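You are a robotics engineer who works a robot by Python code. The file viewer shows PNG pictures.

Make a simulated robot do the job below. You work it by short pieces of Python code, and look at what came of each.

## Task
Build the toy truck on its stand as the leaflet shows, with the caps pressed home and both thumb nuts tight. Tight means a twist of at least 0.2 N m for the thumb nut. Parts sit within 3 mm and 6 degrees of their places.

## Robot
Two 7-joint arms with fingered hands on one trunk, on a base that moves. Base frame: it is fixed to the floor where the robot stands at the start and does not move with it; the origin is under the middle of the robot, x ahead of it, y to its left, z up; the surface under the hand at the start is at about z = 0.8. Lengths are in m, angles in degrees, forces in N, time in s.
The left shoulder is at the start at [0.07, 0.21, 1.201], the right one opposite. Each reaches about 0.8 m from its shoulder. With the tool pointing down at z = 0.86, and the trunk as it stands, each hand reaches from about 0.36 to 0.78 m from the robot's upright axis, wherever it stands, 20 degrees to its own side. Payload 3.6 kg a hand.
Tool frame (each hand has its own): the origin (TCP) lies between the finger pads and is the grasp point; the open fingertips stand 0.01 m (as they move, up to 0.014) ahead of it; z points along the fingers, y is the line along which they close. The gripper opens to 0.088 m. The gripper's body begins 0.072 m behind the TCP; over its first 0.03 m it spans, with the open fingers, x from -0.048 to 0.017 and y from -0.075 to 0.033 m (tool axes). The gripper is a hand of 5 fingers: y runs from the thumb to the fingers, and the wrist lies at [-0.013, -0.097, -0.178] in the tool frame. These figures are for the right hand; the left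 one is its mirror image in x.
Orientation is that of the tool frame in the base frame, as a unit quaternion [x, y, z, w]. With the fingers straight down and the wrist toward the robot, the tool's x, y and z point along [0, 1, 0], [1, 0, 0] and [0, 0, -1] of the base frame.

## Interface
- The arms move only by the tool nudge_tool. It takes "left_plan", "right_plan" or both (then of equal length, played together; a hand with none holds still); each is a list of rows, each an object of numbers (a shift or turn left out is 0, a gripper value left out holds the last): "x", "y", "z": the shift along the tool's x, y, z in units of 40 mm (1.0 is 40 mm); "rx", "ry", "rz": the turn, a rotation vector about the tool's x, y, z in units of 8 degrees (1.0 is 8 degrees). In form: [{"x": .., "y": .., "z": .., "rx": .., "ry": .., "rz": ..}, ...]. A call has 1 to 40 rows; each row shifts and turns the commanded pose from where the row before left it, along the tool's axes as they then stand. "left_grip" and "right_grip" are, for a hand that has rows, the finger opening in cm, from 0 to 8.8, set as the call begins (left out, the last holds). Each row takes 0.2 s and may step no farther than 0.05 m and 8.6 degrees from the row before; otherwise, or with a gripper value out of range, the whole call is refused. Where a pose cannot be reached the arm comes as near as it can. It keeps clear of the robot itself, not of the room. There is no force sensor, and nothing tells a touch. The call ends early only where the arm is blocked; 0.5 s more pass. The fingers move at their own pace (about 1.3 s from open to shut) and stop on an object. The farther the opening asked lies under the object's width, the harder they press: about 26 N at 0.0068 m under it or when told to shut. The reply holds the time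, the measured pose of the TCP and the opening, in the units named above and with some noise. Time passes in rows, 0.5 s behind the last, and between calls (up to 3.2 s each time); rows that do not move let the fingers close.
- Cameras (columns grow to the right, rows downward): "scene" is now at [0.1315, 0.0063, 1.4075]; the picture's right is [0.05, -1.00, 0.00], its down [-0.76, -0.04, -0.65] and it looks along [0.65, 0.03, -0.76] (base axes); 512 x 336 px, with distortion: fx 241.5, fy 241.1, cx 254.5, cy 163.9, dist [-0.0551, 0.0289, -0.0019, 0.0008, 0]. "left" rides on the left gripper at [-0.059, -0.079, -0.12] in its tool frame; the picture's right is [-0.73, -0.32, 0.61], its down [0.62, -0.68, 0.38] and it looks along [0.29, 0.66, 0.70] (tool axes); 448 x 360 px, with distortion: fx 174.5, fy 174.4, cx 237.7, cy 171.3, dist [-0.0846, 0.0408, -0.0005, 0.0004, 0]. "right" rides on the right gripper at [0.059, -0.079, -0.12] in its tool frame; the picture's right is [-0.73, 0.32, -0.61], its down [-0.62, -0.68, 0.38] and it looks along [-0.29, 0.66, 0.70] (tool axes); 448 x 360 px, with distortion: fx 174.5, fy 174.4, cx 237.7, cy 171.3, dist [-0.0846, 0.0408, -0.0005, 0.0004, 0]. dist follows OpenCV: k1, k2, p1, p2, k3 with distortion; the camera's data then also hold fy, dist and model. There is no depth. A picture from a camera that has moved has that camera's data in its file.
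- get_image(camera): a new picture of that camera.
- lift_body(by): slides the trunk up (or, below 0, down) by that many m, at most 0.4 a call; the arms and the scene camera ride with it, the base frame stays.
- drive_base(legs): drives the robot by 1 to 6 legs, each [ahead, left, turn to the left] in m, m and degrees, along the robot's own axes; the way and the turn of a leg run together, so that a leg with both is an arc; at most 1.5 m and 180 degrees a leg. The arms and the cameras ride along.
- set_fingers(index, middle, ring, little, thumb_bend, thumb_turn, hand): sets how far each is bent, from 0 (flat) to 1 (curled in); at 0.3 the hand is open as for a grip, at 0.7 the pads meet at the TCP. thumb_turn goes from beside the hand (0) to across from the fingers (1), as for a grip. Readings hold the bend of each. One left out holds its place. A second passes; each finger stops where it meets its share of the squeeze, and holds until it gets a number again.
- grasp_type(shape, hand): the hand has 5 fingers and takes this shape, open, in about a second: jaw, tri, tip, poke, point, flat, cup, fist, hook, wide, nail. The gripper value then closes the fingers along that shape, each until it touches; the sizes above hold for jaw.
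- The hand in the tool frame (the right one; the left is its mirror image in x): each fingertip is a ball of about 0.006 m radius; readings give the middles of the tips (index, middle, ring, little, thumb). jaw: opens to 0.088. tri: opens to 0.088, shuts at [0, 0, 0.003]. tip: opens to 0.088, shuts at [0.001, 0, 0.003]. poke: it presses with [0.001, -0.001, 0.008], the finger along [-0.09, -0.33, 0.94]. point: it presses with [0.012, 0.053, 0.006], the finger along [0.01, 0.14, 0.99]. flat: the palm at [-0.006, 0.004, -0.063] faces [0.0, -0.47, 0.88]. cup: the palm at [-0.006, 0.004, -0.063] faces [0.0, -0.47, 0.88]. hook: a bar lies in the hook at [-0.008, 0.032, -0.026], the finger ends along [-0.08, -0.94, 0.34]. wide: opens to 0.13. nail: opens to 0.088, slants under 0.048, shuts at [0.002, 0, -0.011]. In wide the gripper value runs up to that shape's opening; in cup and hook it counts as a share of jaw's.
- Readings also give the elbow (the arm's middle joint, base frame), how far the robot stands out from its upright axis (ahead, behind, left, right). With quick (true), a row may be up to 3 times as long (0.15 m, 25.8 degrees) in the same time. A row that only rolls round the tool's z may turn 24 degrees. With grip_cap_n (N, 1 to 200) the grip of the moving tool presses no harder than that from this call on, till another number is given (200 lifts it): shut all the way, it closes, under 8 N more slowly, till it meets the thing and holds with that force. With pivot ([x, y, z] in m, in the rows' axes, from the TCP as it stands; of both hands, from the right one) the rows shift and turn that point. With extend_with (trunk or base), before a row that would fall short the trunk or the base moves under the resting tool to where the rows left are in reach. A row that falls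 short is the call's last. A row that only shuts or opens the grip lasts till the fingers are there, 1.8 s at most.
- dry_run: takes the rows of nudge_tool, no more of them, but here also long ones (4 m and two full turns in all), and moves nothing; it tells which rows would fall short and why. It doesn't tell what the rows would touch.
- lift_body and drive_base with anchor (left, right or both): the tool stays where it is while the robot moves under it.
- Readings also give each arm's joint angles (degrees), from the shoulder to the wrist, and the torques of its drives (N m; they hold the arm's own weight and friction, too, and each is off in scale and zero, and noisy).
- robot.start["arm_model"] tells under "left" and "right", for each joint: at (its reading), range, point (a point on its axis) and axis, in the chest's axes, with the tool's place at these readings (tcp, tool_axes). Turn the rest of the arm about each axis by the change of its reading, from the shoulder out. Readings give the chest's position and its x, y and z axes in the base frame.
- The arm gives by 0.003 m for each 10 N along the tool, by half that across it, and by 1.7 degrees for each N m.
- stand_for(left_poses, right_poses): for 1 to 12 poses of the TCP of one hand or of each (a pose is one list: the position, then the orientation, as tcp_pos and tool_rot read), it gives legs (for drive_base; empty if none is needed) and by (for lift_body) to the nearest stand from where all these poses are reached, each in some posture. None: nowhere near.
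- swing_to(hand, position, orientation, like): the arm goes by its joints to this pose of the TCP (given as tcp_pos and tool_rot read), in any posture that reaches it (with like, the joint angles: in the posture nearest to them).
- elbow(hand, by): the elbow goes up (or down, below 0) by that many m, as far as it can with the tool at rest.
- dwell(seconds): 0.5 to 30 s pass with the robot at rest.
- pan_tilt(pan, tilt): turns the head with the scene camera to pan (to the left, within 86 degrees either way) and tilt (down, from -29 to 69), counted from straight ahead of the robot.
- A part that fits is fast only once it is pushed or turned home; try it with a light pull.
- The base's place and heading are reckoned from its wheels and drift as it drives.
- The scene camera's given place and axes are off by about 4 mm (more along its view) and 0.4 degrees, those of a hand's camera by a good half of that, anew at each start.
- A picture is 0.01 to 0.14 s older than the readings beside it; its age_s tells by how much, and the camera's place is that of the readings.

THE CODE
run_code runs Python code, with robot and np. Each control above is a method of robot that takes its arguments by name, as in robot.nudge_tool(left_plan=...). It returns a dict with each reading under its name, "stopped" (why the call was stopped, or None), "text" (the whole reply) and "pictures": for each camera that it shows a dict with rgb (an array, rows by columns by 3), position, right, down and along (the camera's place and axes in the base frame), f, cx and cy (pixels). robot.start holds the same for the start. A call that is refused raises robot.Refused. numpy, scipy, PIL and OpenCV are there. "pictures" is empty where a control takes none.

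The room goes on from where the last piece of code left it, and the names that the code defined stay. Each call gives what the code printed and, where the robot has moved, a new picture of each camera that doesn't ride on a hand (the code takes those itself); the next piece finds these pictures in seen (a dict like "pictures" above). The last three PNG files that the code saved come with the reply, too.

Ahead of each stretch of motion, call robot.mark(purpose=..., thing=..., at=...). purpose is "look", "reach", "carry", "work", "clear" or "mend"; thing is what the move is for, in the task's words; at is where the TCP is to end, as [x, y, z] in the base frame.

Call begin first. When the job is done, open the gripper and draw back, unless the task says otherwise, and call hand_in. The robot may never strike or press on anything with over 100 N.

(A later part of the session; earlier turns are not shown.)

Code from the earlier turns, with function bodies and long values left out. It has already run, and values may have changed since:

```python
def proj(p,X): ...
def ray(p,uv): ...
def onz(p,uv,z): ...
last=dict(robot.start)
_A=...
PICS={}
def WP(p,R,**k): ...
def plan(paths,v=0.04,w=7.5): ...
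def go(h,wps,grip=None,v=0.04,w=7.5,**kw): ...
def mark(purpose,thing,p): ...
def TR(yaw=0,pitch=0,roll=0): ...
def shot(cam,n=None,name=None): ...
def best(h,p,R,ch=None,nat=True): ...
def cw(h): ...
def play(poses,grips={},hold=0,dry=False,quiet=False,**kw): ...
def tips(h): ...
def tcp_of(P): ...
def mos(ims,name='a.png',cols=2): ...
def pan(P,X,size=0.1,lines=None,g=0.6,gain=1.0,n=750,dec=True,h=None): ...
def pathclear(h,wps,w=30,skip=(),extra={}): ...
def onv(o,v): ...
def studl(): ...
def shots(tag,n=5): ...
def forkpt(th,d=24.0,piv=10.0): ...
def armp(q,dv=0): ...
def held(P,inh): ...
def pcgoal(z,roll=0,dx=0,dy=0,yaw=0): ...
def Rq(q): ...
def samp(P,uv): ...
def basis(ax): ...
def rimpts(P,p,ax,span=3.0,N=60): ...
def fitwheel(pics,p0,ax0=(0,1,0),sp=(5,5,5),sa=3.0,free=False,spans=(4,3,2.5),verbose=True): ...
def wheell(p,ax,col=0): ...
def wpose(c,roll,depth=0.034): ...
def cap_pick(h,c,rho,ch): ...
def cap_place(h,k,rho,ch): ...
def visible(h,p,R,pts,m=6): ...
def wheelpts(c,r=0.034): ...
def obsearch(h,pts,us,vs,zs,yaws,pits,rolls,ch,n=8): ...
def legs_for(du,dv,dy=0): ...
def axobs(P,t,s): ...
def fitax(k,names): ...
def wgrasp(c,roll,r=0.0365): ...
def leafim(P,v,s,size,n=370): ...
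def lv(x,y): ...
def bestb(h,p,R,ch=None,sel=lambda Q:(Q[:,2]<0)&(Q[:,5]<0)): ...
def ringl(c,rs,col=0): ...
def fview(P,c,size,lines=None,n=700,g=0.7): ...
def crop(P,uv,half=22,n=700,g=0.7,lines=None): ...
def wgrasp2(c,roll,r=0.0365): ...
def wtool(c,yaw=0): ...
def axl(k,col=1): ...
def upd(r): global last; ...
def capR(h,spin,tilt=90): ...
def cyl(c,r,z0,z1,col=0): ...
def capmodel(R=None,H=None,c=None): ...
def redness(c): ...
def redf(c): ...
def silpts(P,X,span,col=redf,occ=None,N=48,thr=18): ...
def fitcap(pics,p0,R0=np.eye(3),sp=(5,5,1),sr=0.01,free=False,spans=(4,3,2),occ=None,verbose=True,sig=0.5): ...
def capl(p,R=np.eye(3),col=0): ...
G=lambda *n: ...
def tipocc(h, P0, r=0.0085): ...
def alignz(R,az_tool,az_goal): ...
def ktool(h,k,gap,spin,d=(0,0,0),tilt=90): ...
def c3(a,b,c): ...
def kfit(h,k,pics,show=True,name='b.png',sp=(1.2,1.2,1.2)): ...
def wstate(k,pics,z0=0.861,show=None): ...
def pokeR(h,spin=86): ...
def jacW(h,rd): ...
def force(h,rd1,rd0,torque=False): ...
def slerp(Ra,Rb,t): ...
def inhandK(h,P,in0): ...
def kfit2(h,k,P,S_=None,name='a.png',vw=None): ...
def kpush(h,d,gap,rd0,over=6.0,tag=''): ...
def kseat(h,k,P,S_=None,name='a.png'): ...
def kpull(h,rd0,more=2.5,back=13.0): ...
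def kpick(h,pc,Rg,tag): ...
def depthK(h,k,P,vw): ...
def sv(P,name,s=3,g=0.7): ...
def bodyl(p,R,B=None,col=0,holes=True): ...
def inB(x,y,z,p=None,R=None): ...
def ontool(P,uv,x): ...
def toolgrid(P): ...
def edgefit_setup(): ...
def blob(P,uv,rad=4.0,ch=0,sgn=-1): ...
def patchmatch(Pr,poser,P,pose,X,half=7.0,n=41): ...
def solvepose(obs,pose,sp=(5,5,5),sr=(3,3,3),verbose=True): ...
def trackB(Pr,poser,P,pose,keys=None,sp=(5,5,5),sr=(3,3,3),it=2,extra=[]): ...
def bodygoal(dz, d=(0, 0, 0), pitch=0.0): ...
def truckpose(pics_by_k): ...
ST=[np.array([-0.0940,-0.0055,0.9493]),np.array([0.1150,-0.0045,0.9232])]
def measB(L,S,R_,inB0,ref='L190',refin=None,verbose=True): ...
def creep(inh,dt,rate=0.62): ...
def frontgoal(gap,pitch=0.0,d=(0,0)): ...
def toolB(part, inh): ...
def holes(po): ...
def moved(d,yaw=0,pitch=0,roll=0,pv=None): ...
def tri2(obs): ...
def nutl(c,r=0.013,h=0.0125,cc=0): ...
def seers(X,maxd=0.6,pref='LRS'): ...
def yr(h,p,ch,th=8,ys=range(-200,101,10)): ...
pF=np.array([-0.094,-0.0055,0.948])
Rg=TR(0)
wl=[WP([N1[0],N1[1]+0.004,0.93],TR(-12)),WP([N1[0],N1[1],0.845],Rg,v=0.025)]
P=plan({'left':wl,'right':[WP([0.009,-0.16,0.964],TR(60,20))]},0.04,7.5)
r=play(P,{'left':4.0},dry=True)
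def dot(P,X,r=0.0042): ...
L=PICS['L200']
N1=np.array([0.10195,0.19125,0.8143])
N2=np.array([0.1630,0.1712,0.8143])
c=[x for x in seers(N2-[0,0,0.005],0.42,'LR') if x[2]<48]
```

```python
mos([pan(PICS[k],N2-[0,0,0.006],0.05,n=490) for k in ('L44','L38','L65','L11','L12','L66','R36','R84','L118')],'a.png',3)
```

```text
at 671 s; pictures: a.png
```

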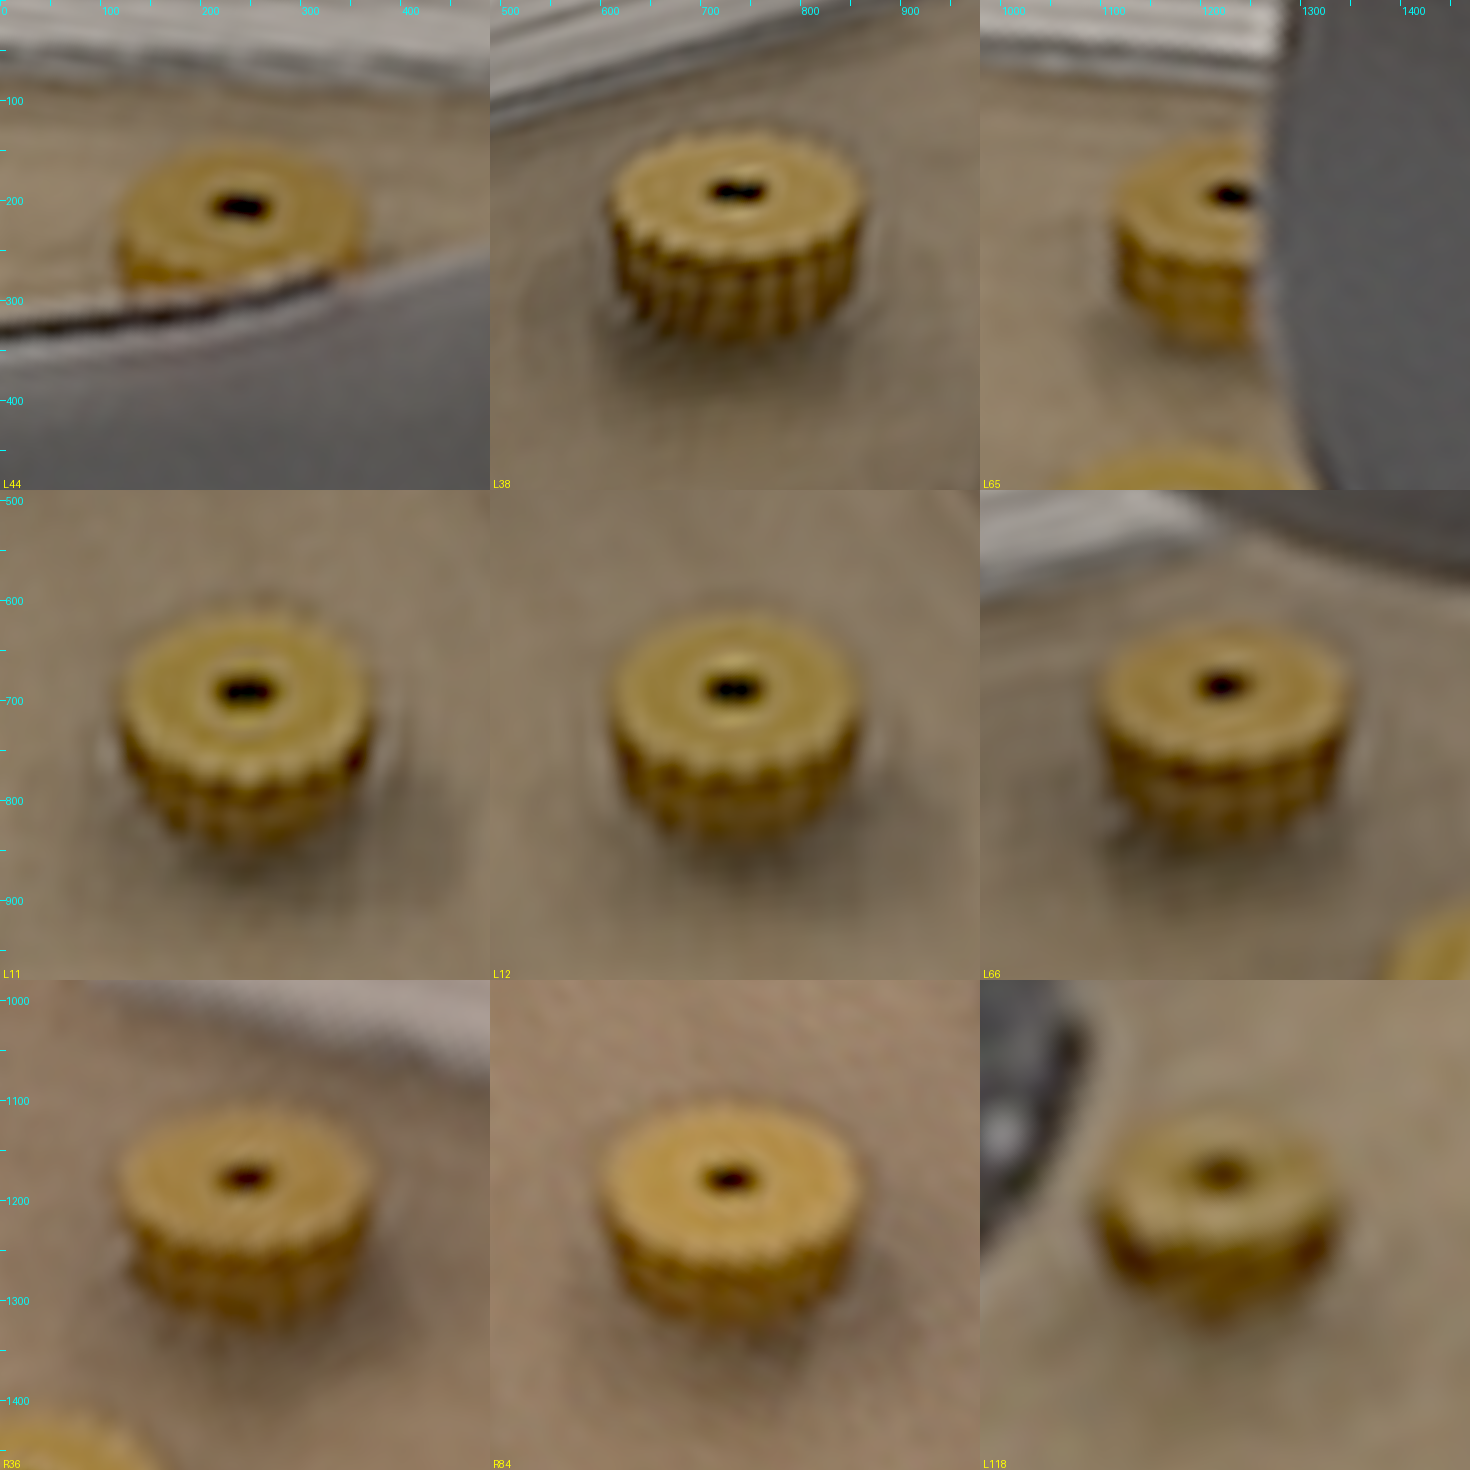

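```python
def npick(N,Rg,P,zt=0.8124):
    h='left'; off=tcp_of(P)[0]-cw(h)[0]; inh=Rg@np.array([0.0005,0.0007,0])
    pg=np.array([N[0],N[1],zt])-inh-off
    mark('reach','thumb nut',pg)
    go(h,[WP(pg+[0,0,0.012],Rg,v=0.01),WP(pg,Rg,v=0.005)])
    Q=shot(h,4); pt,Rt=tcp_of(Q); X=onz(Q,dot(Q,N)[0],N[2]); d=X-pt-inh; d[2]=zt-pt[2]
    print('nut',X*1000,'tcp',pt*1000,'corr',d*1000)
    return pg,d,Q
pg,d,Q=npick(N1,Rg,PICS['L200'])
mos([pan(Q,N1,0.08,lines=nutl(N1,0.0125,0.01)),pan(Q,N1,0.08)],'a.png',2)
```

```text
left tcp [0.1019 0.1905 0.8138] err mm [1.  0.2 0.4] deg [-0.2  0.1 -0. ] w 0.0397 q [68.1, 50.2, -101.7, 103.1, 27.2, -60.8, 91.7]
nut [101.4112 191.2846 814.3   ] tcp [101.7821 190.2857 812.761 ] corr [-1.071   0.4989 -0.361 ]
at 673 s; pictures: scene, a.png
```

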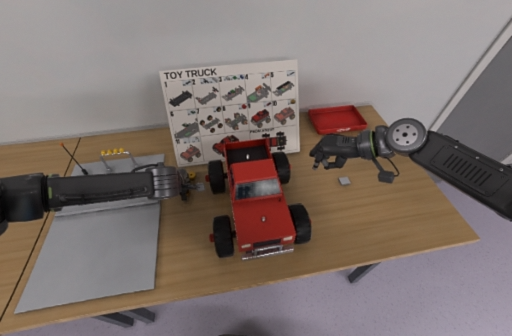

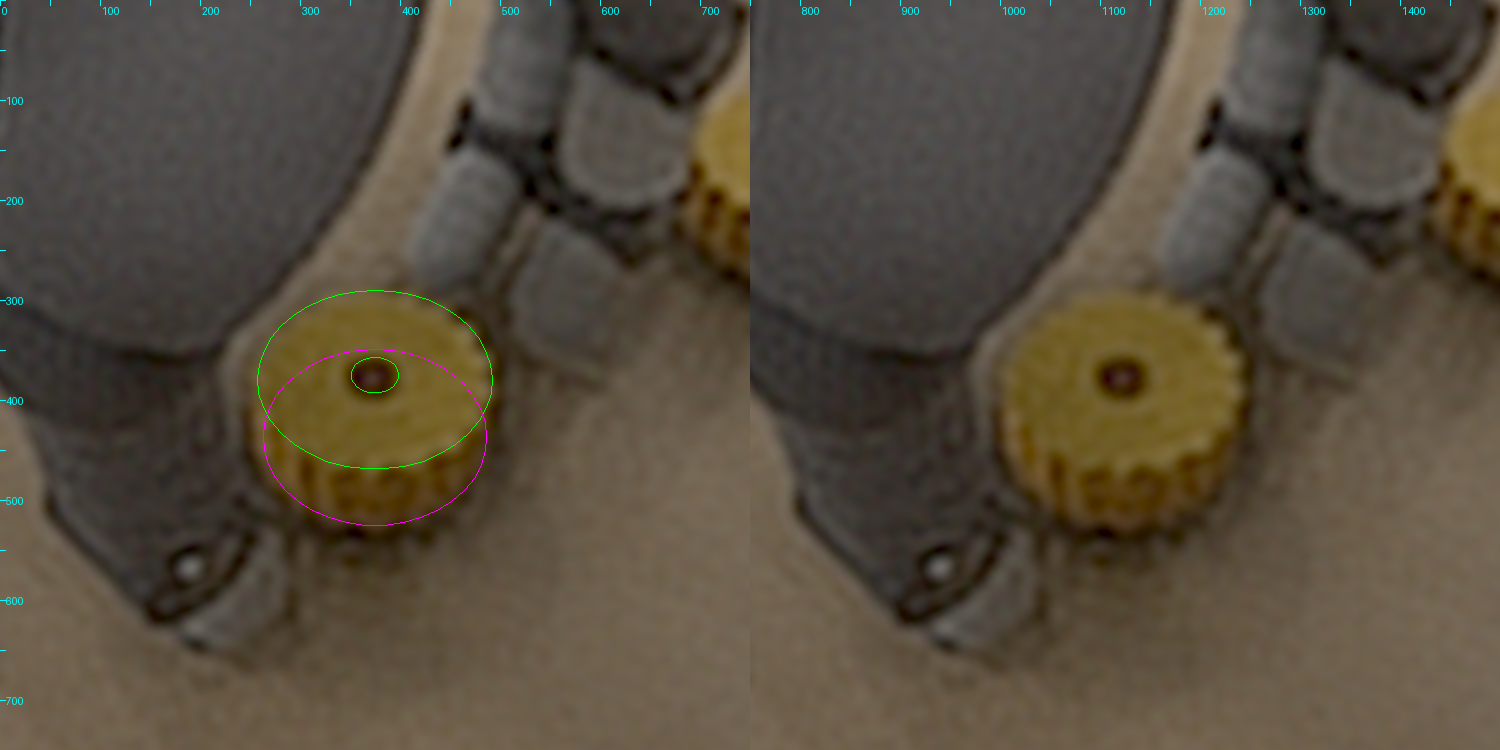

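```python
corr=np.array([-0.001,0.0004,-0.0004])
go('left',[WP(pg+corr,Rg,v=0.002)],grip=0,hold=4,grip_cap_n=9); tips('left')
Qa=shot('left',8,name='Ln1a'); pt,Rt=tcp_of(Qa); X=onz(Qa,dot(Qa,N1)[0],N1[2]); print('nut',X*1000,'inhand',Rt.T@(X-pt)*1000)
mos([pan(Qa,N1,0.08,lines=nutl(X,0.013,0.01)),pan(Qa,N1,0.08)],'a.png',2)
```

```text
left tcp [0.101  0.1901 0.8115] err mm [ 1.1 -0.6 -1.5] deg [-0.2  0.3 -0. ] w 0.0189 q [67.9, 50.3, -101.7, 103.2, 27.0, -60.7, 91.8]
tri 0.0189 bend [0.62, 0.62, 0.97, 0.98, 0.61, 1.0] tips [[-7.1, 14.6, 3.4], [8.1, 14.8, 3.1], [20.9, -6.2, -48.4], [30.3, -6.9, -54.2], [0.6, -16.1, 2.5]]
nut [100.9627 190.4913 814.3   ] inhand [ 0.1205 -0.3199 -2.3006]
at 674 s; pictures: scene, a.png
```

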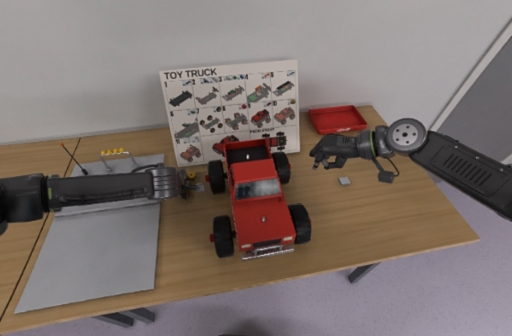

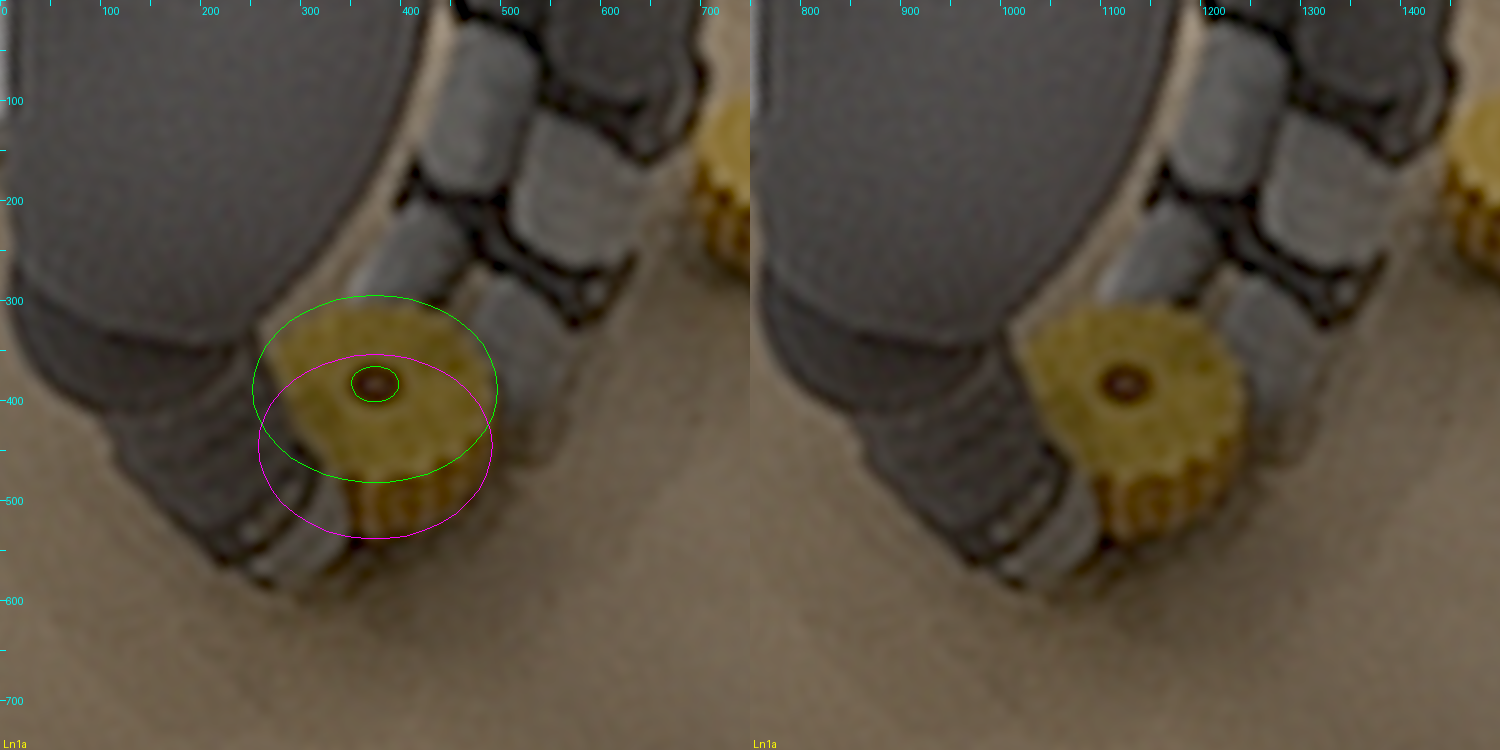

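```python
print([(y,best('left',pF,TR(y))[:2]) for y in range(30,-211,-20)])
Rs=TR(10)
wl=[WP(pg+corr+[0,0,0.015],Rg,v=0.006),WP([0.085,0.19,0.88],Rg,v=0.025),WP([0.0,0.15,0.965],TR(3)),WP([-0.08,0.04,0.985],TR(8)),WP([-0.094,-0.0055,0.969],Rs,v=0.015)]
print(pathclear('left',wl,20,skip=('table','mat','studF')))
r=go('left',wl,dry=True)
```

```text
[(30, (9, [123, -13, -129, 116, 91, -72, 162])), (10, (13, [125, -10, -131, 123, 77, -66, 155])), (-10, (15, [121, -2, -131, 129, 59, -66, 143])), (-30, (11, [109, 14, -124, 133, 44, -69, 118])), (-50, (11, [85, 31, -103, 133, 39, -70, 76])), (-70, (14, [67, 37, -84, 130, 48, -66, 39])), (-90, (19, [65, 38, -80, 125, 65, -60, 9])), (-110, (27, [76, 37, -89, 117, 88, -53, -19])), (-130, (35, [95, 30, -111, 109, 119, -45, -55])), (-150, (28, [100, 22, -117, 101, 136, -53, -82])), (-170, (18, [103, 14, -122, 94, 144, -63, -103])), (-190, (11, [109, 3, -131, 88, 153, -70, -125])), (-210, (6, [114, -7, -138, 85, 157, -75, -144]))]
[(43, 'wFL', 22), (47, 'wFL', 22), (51, 'wFL', 22), (53, 'capRL', 4), (53, 'capRL', 2), (51, 'capRL', 0), (53, 'wRL', 2), (48, 'wRL', 0), (60, 'wFL', 9), (54, 'wFL', 9), (32, 'cab', 2), (19, 'cab', 2), (26, 'wind', 0), (29, 'wind', 0), (29, 'hood', 9), (24, 'hood', 9), (21, 'hood', 9)]
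17 rows: every row is in reach
at 674 s; pictures: scene
```

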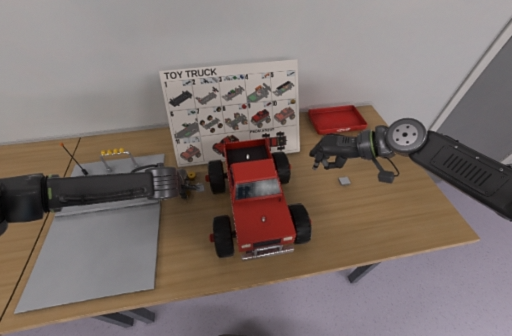

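```python
Rs=TR(-10)
wl=[WP(pg+corr+[0,0,0.015],Rg,v=0.006),WP([0.085,0.19,0.88],Rg,v=0.025),WP([0.0,0.15,0.965],TR(-3)),WP([-0.08,0.04,0.985],TR(-8)),WP([-0.094,-0.0055,0.969],Rs,v=0.015)]
mark('carry','thumb nut',[-0.094,-0.0055,0.95])
go('left',wl,grip=1.2); tips('left')
L,S,R=shots('201')
pt,Rt=tcp_of(L); X=pt+Rt@np.array([0.00012,-0.0003,-0.0023]); print(pt*1000,X*1000)
mos([pan(L,X-[0,0,0.01],0.07,lines=nutl(X,0.0128,0.01)+studl()),pan(R,X-[0,0,0.01],0.07,lines=nutl(X,0.0128,0.01)+studl()),pan(L,X-[0,0,0.01],0.07),pan(R,X-[0,0,0.01],0.07)],'a.png',2)
```

```text
left tcp [-0.0948 -0.0059  0.9674] err mm [-0.8 -0.4 -1.6] deg [-0.2  0.2  0. ] w 0.0151 q [116.7, 5.2, -123.8, 129.8, 59.8, -73.1, 135.7]
tri 0.0151 bend [0.62, 0.63, 1.0, 1.0, 0.62, 1.0] tips [[-9.0, 14.2, 2.6], [7.0, 14.2, 2.2], [20.9, -3.8, -55.3], [31.0, -4.6, -59.0], [-1.3, -17.4, 2.9]]
[-94.8995  -5.692  967.5572] [-95.1741  -5.5121 969.8564]
at 679 s; pictures: scene, a.png
```

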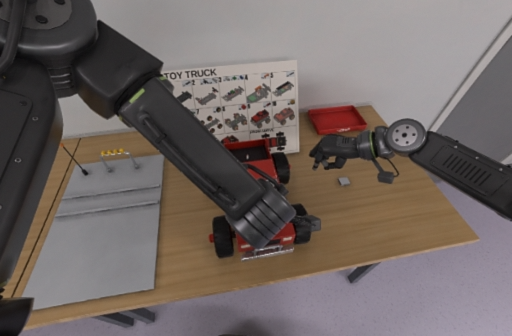

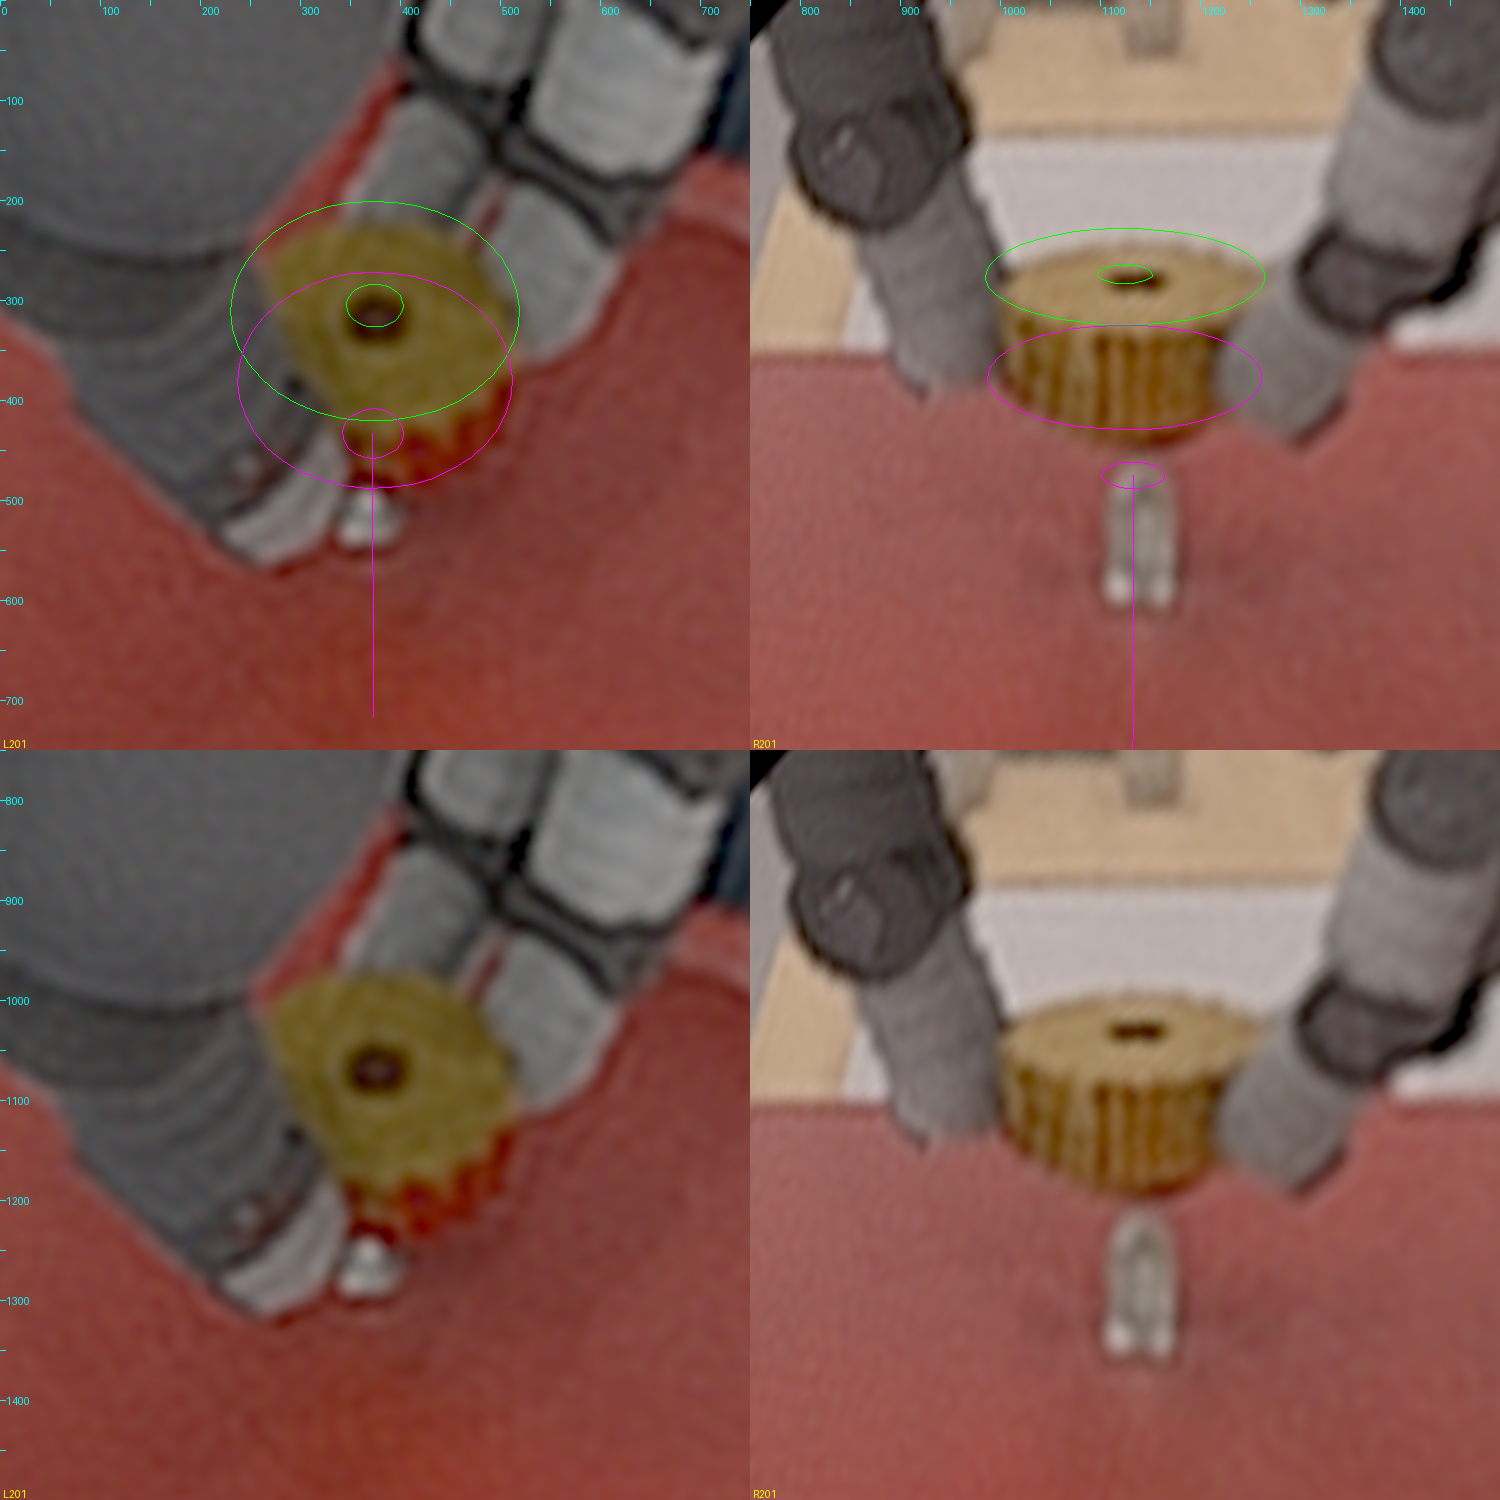

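```python
rd0=dict(last)
pc=np.array([-0.0936,-0.0047,0.9585])
go('left',[WP([pc[0],pc[1],0.965],Rs,v=0.003),WP(pc,Rs,v=0.003)]); print(force('left',last,rd0)); tips('left')
def nview(tag,Xs,nm='a.png',sz=0.07):
    L=shot('left',8,name='L'+tag); R=shot('right',12,name='R'+tag)
    pt,Rt=tcp_of(L); X=pt+Rt@np.array([0.0,-0.0003,-0.0017]); print('tcp',(pt*1000).round(1))
    try:
        ob=[(L,dot(L,X)[0]),(R,dot(R,X)[0])]; Y,e=tri2(ob); print('nut top',(Y*1000).round(1),e,'inhand',(Rt.T@(Y-pt)*1000).round(1))
    except Exception as e: print(e); Y=X
    mos([pan(L,Xs,sz),pan(R,Xs,sz)],nm,2); return L,R,Y
L,R,Y=nview('202',ST[0])
```

```text
left tcp [-0.0932 -0.0046  0.9575] err mm [ 0.4  0.1 -1. ] deg [-0.1  0.1  0. ] w 0.0151 q [115.2, 4.9, -124.9, 129.4, 58.1, -73.2, 136.4]
(array([ 0.82, -1.31, -2.44]), array([-0.24, -0.46,  0.22, -0.14,  0.04, -0.26,  0.02]))
tri 0.0151 bend [0.63, 0.63, 1.0, 1.0, 0.62, 1.0] tips [[-9.0, 14.2, 2.6], [7.0, 14.2, 2.2], [20.9, -3.8, -55.3], [31.0, -4.6, -59.0], [-1.3, -17.4, 2.9]]
tcp [-93.   -5.  957.5]
nut top [-94.1  -6.  960.4] [array([-0.45, -0.26]), array([-0.45,  0.06])] inhand [-1.2 -0.9 -2.9]
at 680 s; pictures: scene, a.png
```

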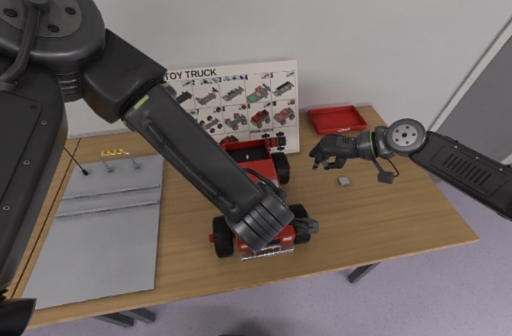

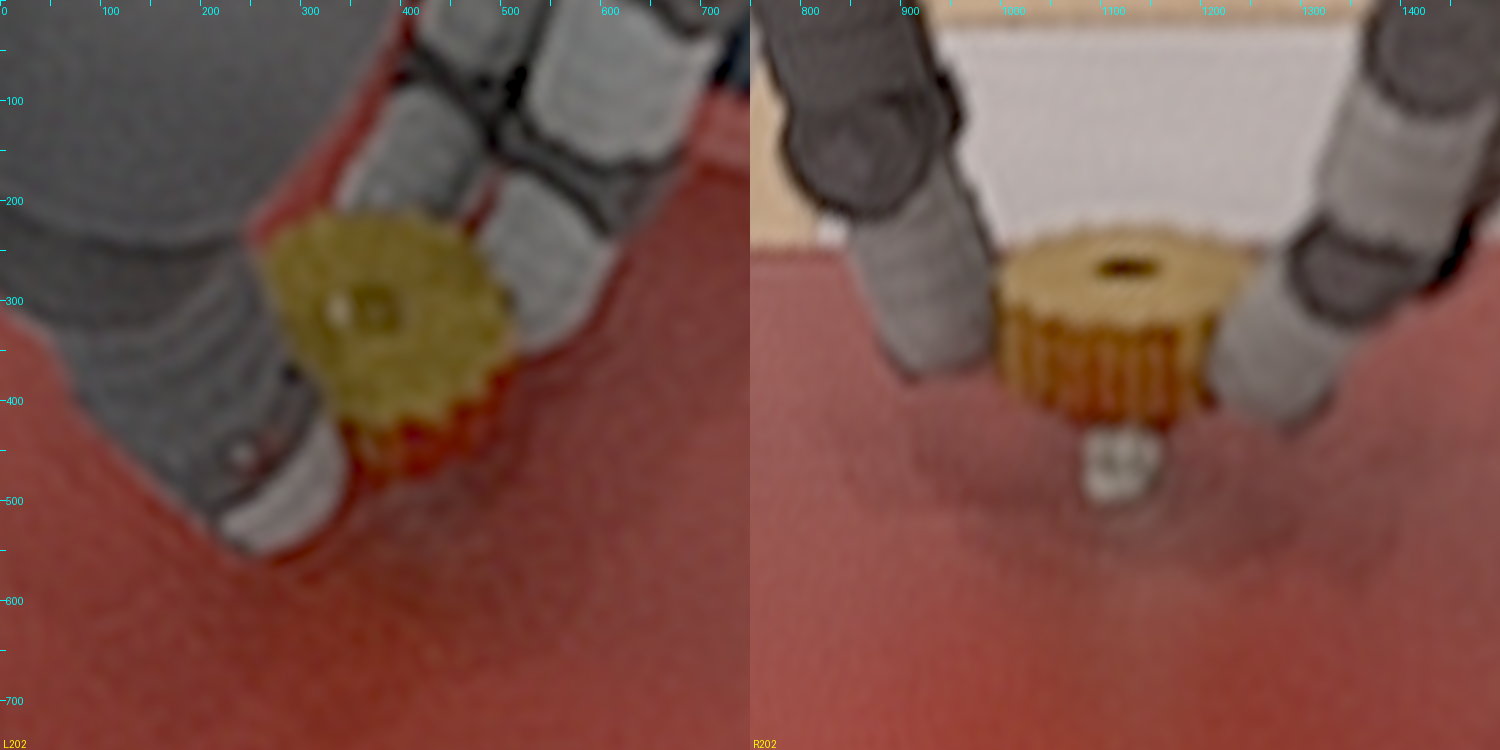

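```python
rd1=dict(last)
pc=np.array([-0.0938,-0.0047,0.9535])
go('left',[WP(pc,Rs,v=0.002)]); print(force('left',last,rd0),force('left',last,rd1)); tips('left')
L,R,Y=nview('203',ST[0]); print(onv(R,dot(R,Y)[0],-0.0055)*1000)
```

```text
left tcp [-0.0929 -0.0051  0.9535] err mm [ 0.9 -0.4  0. ] deg [-0.2  0.2  0. ] w 0.015 q [114.5, 4.6, -125.3, 129.2, 57.3, -73.4, 136.9]
(array([ 1.2 , -1.1 , -4.86]), array([-0.31,  0.09,  0.27, -0.1 ,  0.03, -0.12, -0.08])) (array([ 0.39,  0.21, -2.42]), array([-0.07,  0.55,  0.06,  0.04, -0.01,  0.15, -0.11]))
tri 0.015 bend [0.62, 0.63, 1.0, 1.0, 0.62, 1.0] tips [[-8.0, 14.5, 3.9], [7.0, 14.2, 2.2], [20.9, -3.8, -55.3], [31.0, -4.6, -59.0], [-1.3, -17.4, 2.9]]
tcp [-93.2  -5.1 953.7]
nut top [-94.   -5.6 956.5] [array([0.32, 0.18]), array([ 0.31, -0.05])] inhand [-0.6 -0.8 -2.9]
Traceback (most recent call last):
  File "code401", line 5, in <module>
    L,R,Y=nview('203',ST[0]); print(onv(R,dot(R,Y)[0],-0.0055)*1000)
                                    ~~~^^^^^^^^^^^^^^^^^^^^^^^
TypeError: onv() takes 2 positional arguments but 3 were given
at 681 s; pictures: scene, a.png
```

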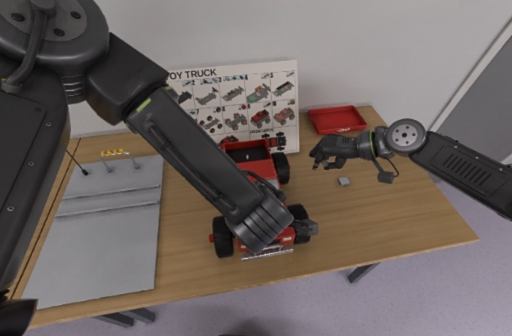

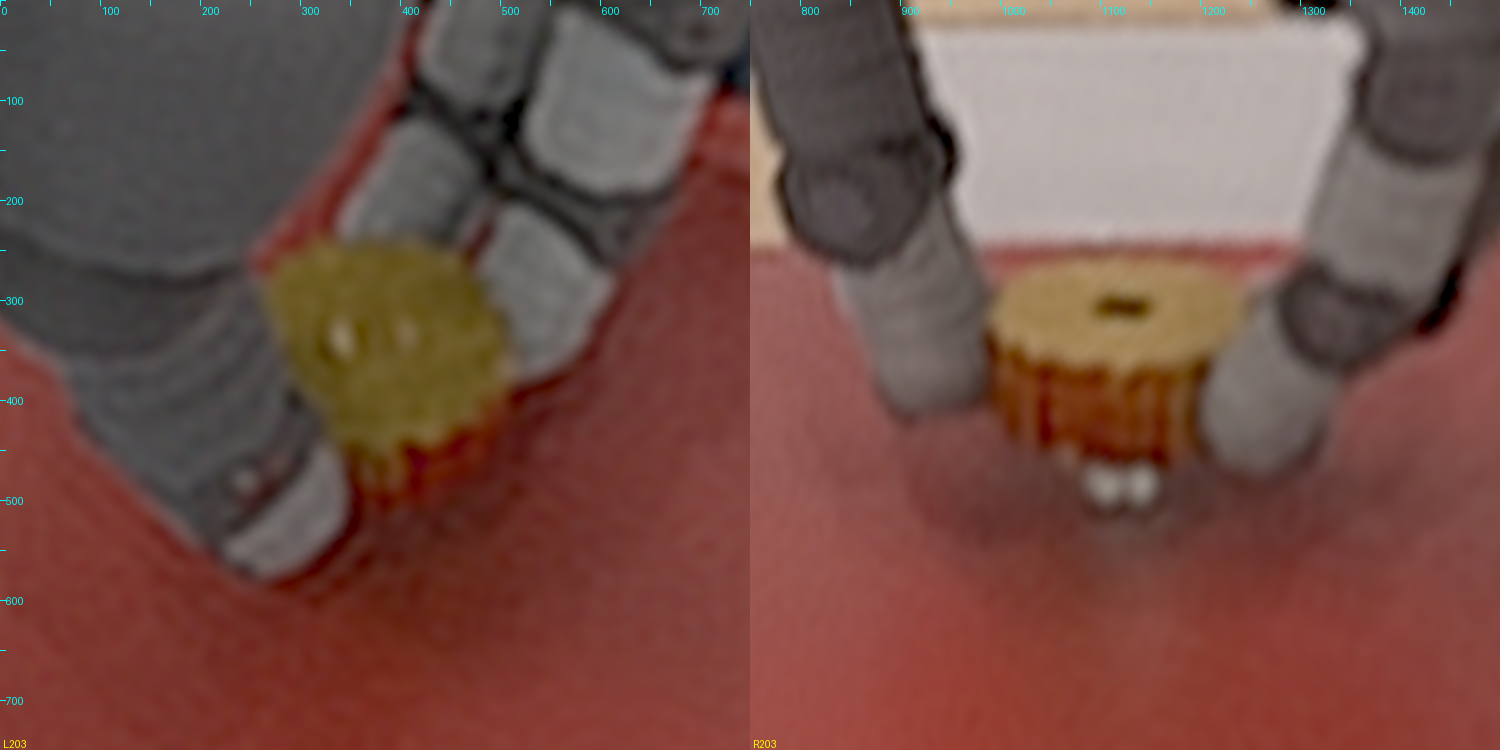

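```python
def turnP(c,y0,y1,z0,z1,inh=(-0.0005,-0.0007),step=8.0):
    n=int(np.ceil(abs(y1-y0)/step)); out=[]
    for t in np.arange(1,n+1)/n:
        Rr=TR(y0+(y1-y0)*t); p=np.array([c[0],c[1],z0+(z1-z0)*t])-Rr@np.array([inh[0],inh[1],0]); out.append((p,Rr))
    return out
cF=np.array([-0.0944,-0.0052])
P=turnP(cF,-10,-180,0.9535,0.952)
r=play({'left':P},dry=True)
if 'every row' in r['text']:
    mark('work','thumb nut',P[-1][0])
    play({'left':P}); tips('left'); rdA=dict(last)
    L,R,Y=nview('204',ST[0])
```

```text
22 rows: every row is in reach
left tcp [-0.0934 -0.0052  0.9504] err mm [ 1.7  0.5 -1.6] deg [ 0.3  0.  -0.1] w 0.0169 q [103.3, 9.8, -122.5, 89.7, -35.1, 69.6, 68.4]
tri 0.0169 bend [0.63, 0.63, 1.0, 1.0, 0.61, 1.0] tips [[-8.3, 14.3, 2.1], [7.4, 13.7, 3.3], [20.9, -3.8, -55.3], [31.0, -4.6, -59.0], [-0.1, -16.6, 1.9]]
tcp [-95.2  -4.9 951. ]
nut top [-93.7  -4.8 955.2] [array([-0.22, -0.53]), array([0.33, 0.47])] inhand [-0.1 -1.5 -4.2]
at 686 s; pictures: scene, a.png
```

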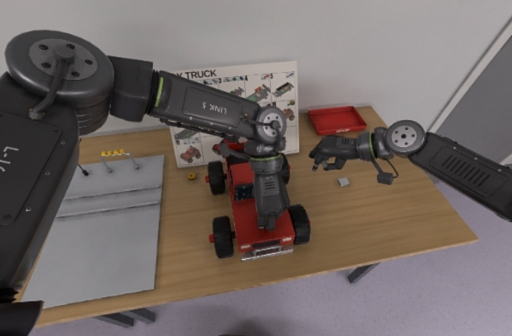

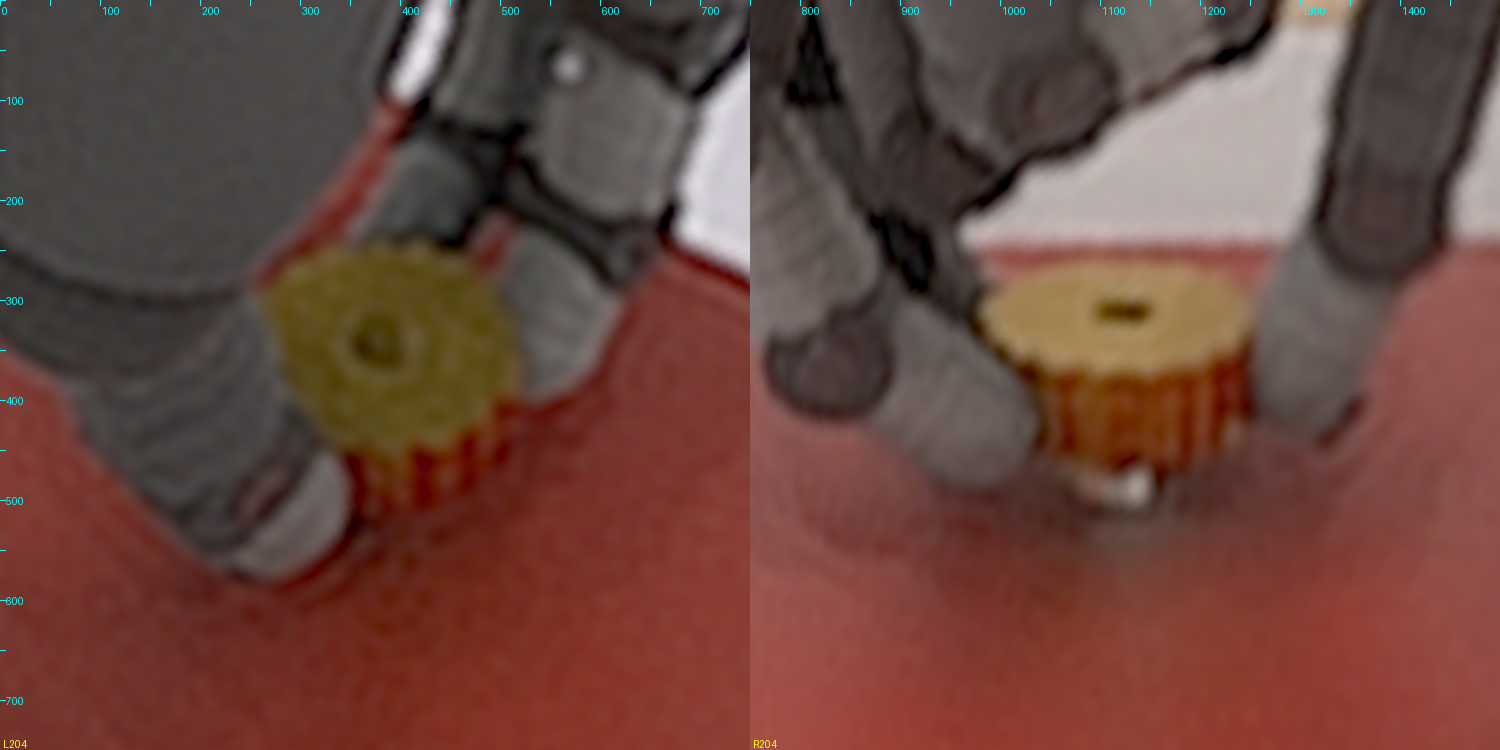

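```python
def ntop(R,c,z):
    uv=dot(R,np.array([c[0],c[1],z]))[0]; d=ray(R,uv); o=R['position']
    t=((np.array(c[:2])-o[:2])@d[:2])/(d[:2]@d[:2]); return (o+t*d)*1000
for k,z in (('R202',0.9604),('R203',0.9565),('R204',0.9557)): print(k,ntop(PICS[k],ST[0],z))
def backP(c,y0,y1,z,step=20,lead=2):
    n=int(np.ceil(abs(y1-y0)/step)); p=np.array([c[0],c[1],z])
    return [(p,TR(y0))]*lead+[(p,TR(y0+(y1-y0)*t)) for t in np.arange(1,n+1)/n]
cF2=np.array([-0.0937,-0.0048])
P=backP(cF2,-180,-10,0.9538)
r=play({'left':P},dry=True)
print(_A['left']['rng'])
```

```text
R202 [-93.7738  -5.5083 960.5408]
R203 [-94.2583  -5.4911 956.2647]
R204 [-94.153   -5.4945 955.7794]
11 rows: every row is in reach
[[ -66.  170.]
 [ -23.  147.]
 [-147.  147.]
 [   2.  144.]
 [-164.  164.]
 [ -81.   81.]
 [-172.  172.]]
at 686 s; pictures: scene
```

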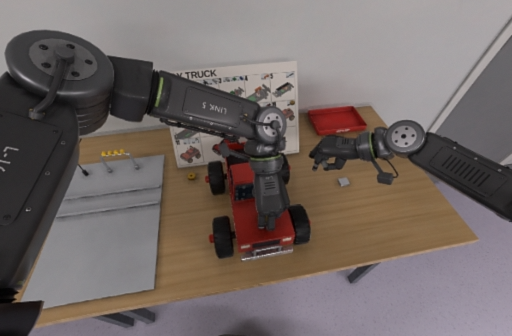

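```python
P=backP(cF2,-180,-10,0.9538,step=14)
mark('work','thumb nut',P[-1][0])
play({'left':P},{'left':4.4}); tips('left')
L,R,Y=nview('205',ST[0]); print(ntop(R,ST[0],0.9557))
```

```text
left tcp [-0.0928 -0.0057  0.951 ] err mm [ 0.9 -0.9 -2.8] deg [0.1 0.1 0. ] w 0.0438 q [112.4, 5.3, -124.2, 128.7, 56.6, -75.3, 135.6]
tri 0.0438 bend [0.5, 0.5, 0.95, 0.96, 0.5, 1.0] tips [[-6.8, 28.2, 3.4], [7.1, 28.0, 3.3], [20.9, -5.9, -46.6], [30.3, -7.3, -51.9], [-0.2, -28.4, 2.3]]
tcp [-93.6  -5.3 952. ]
nut top [-94.3  -4.9 955.3] [array([-0.28, -0.15]), array([-0.27,  0.04])] inhand [ 0.3 -0.8 -3.4]
[-94.1045  -5.4963 955.7913]
at 690 s; pictures: scene, a.png
```

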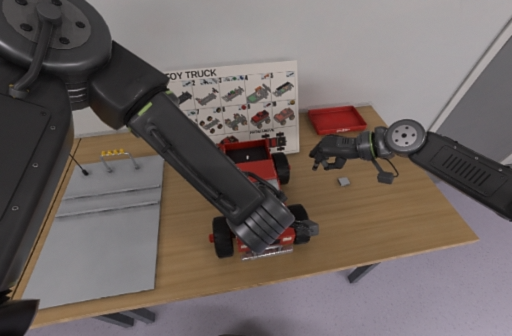

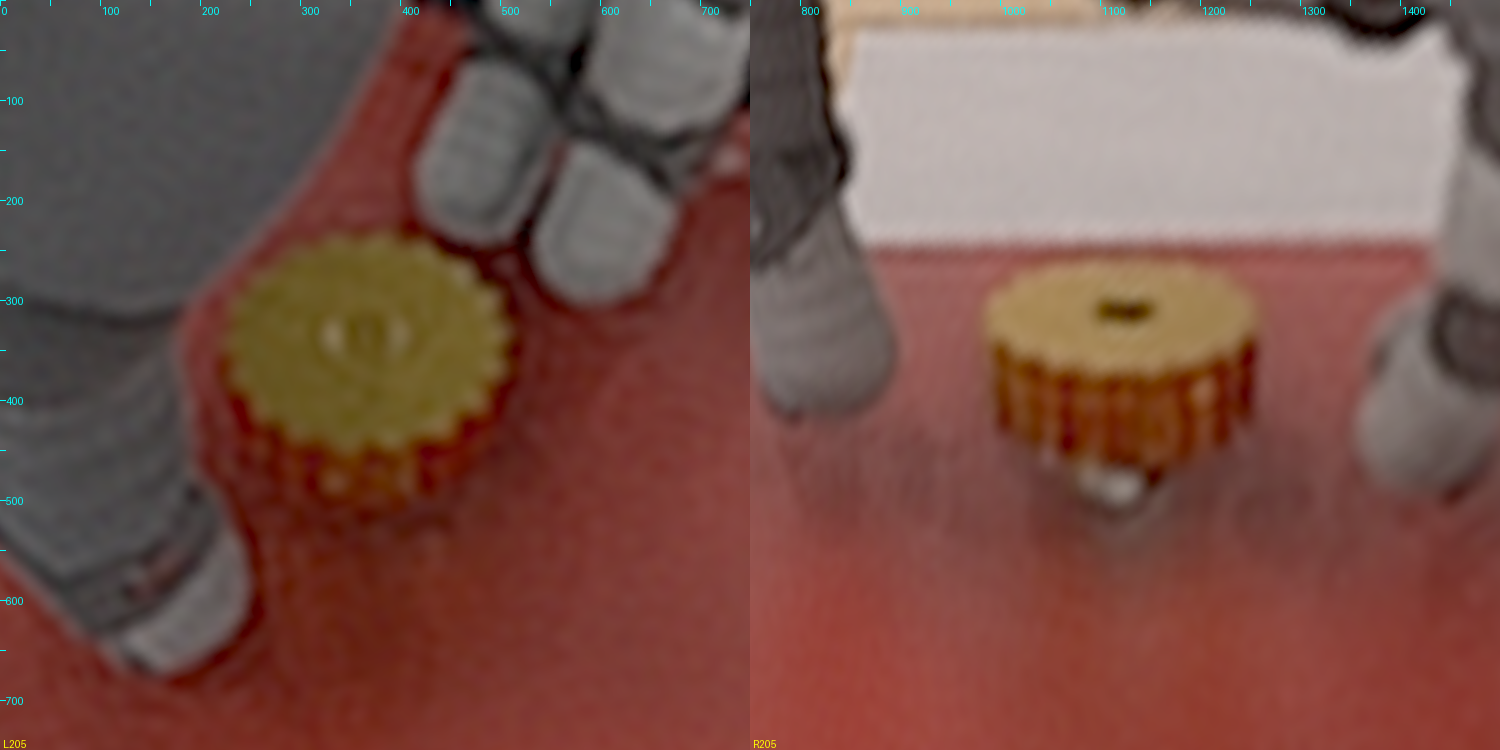

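```python
P=backP(cF2,-10,-180,0.9538,step=12,lead=4)
mark('work','thumb nut',P[-1][0])
play({'left':P},{'left':1.2},grip_cap_n=9); tips('left'); rdB=dict(last)
L,R,Y=nview('206',ST[0]); print(ntop(R,ST[0],0.9553)); print(force('left',rdB,rdA,True))
```

```text
left tcp [-0.0925 -0.0052  0.9505] err mm [ 1.2 -0.4 -3.3] deg [-0.2 -0.  -0. ] w 0.0197 q [105.3, 9.1, -124.5, 90.0, -32.4, 68.4, 66.5]
tri 0.0197 bend [0.62, 0.62, 1.0, 1.0, 0.61, 1.0] tips [[-8.2, 14.7, 3.4], [6.6, 14.8, 3.1], [21.7, -4.7, -55.7], [31.4, -5.1, -59.5], [1.0, -15.8, 2.1]]
tcp [-93.5  -5.4 951.4]
nut top [-93.6  -5.7 955. ] [array([-0.25, -0.61]), array([0.39, 0.55])] inhand [ 0.3  0.1 -3.6]
[-94.0429  -5.4985 955.2746]
(array([-0.5 , -1.96,  6.3 , -0.22, -0.02,  0.15]), array([ 0.15, -0.1 , -0.21, -0.  ,  0.06, -0.02, -0.04]))
at 695 s; pictures: scene, a.png
```

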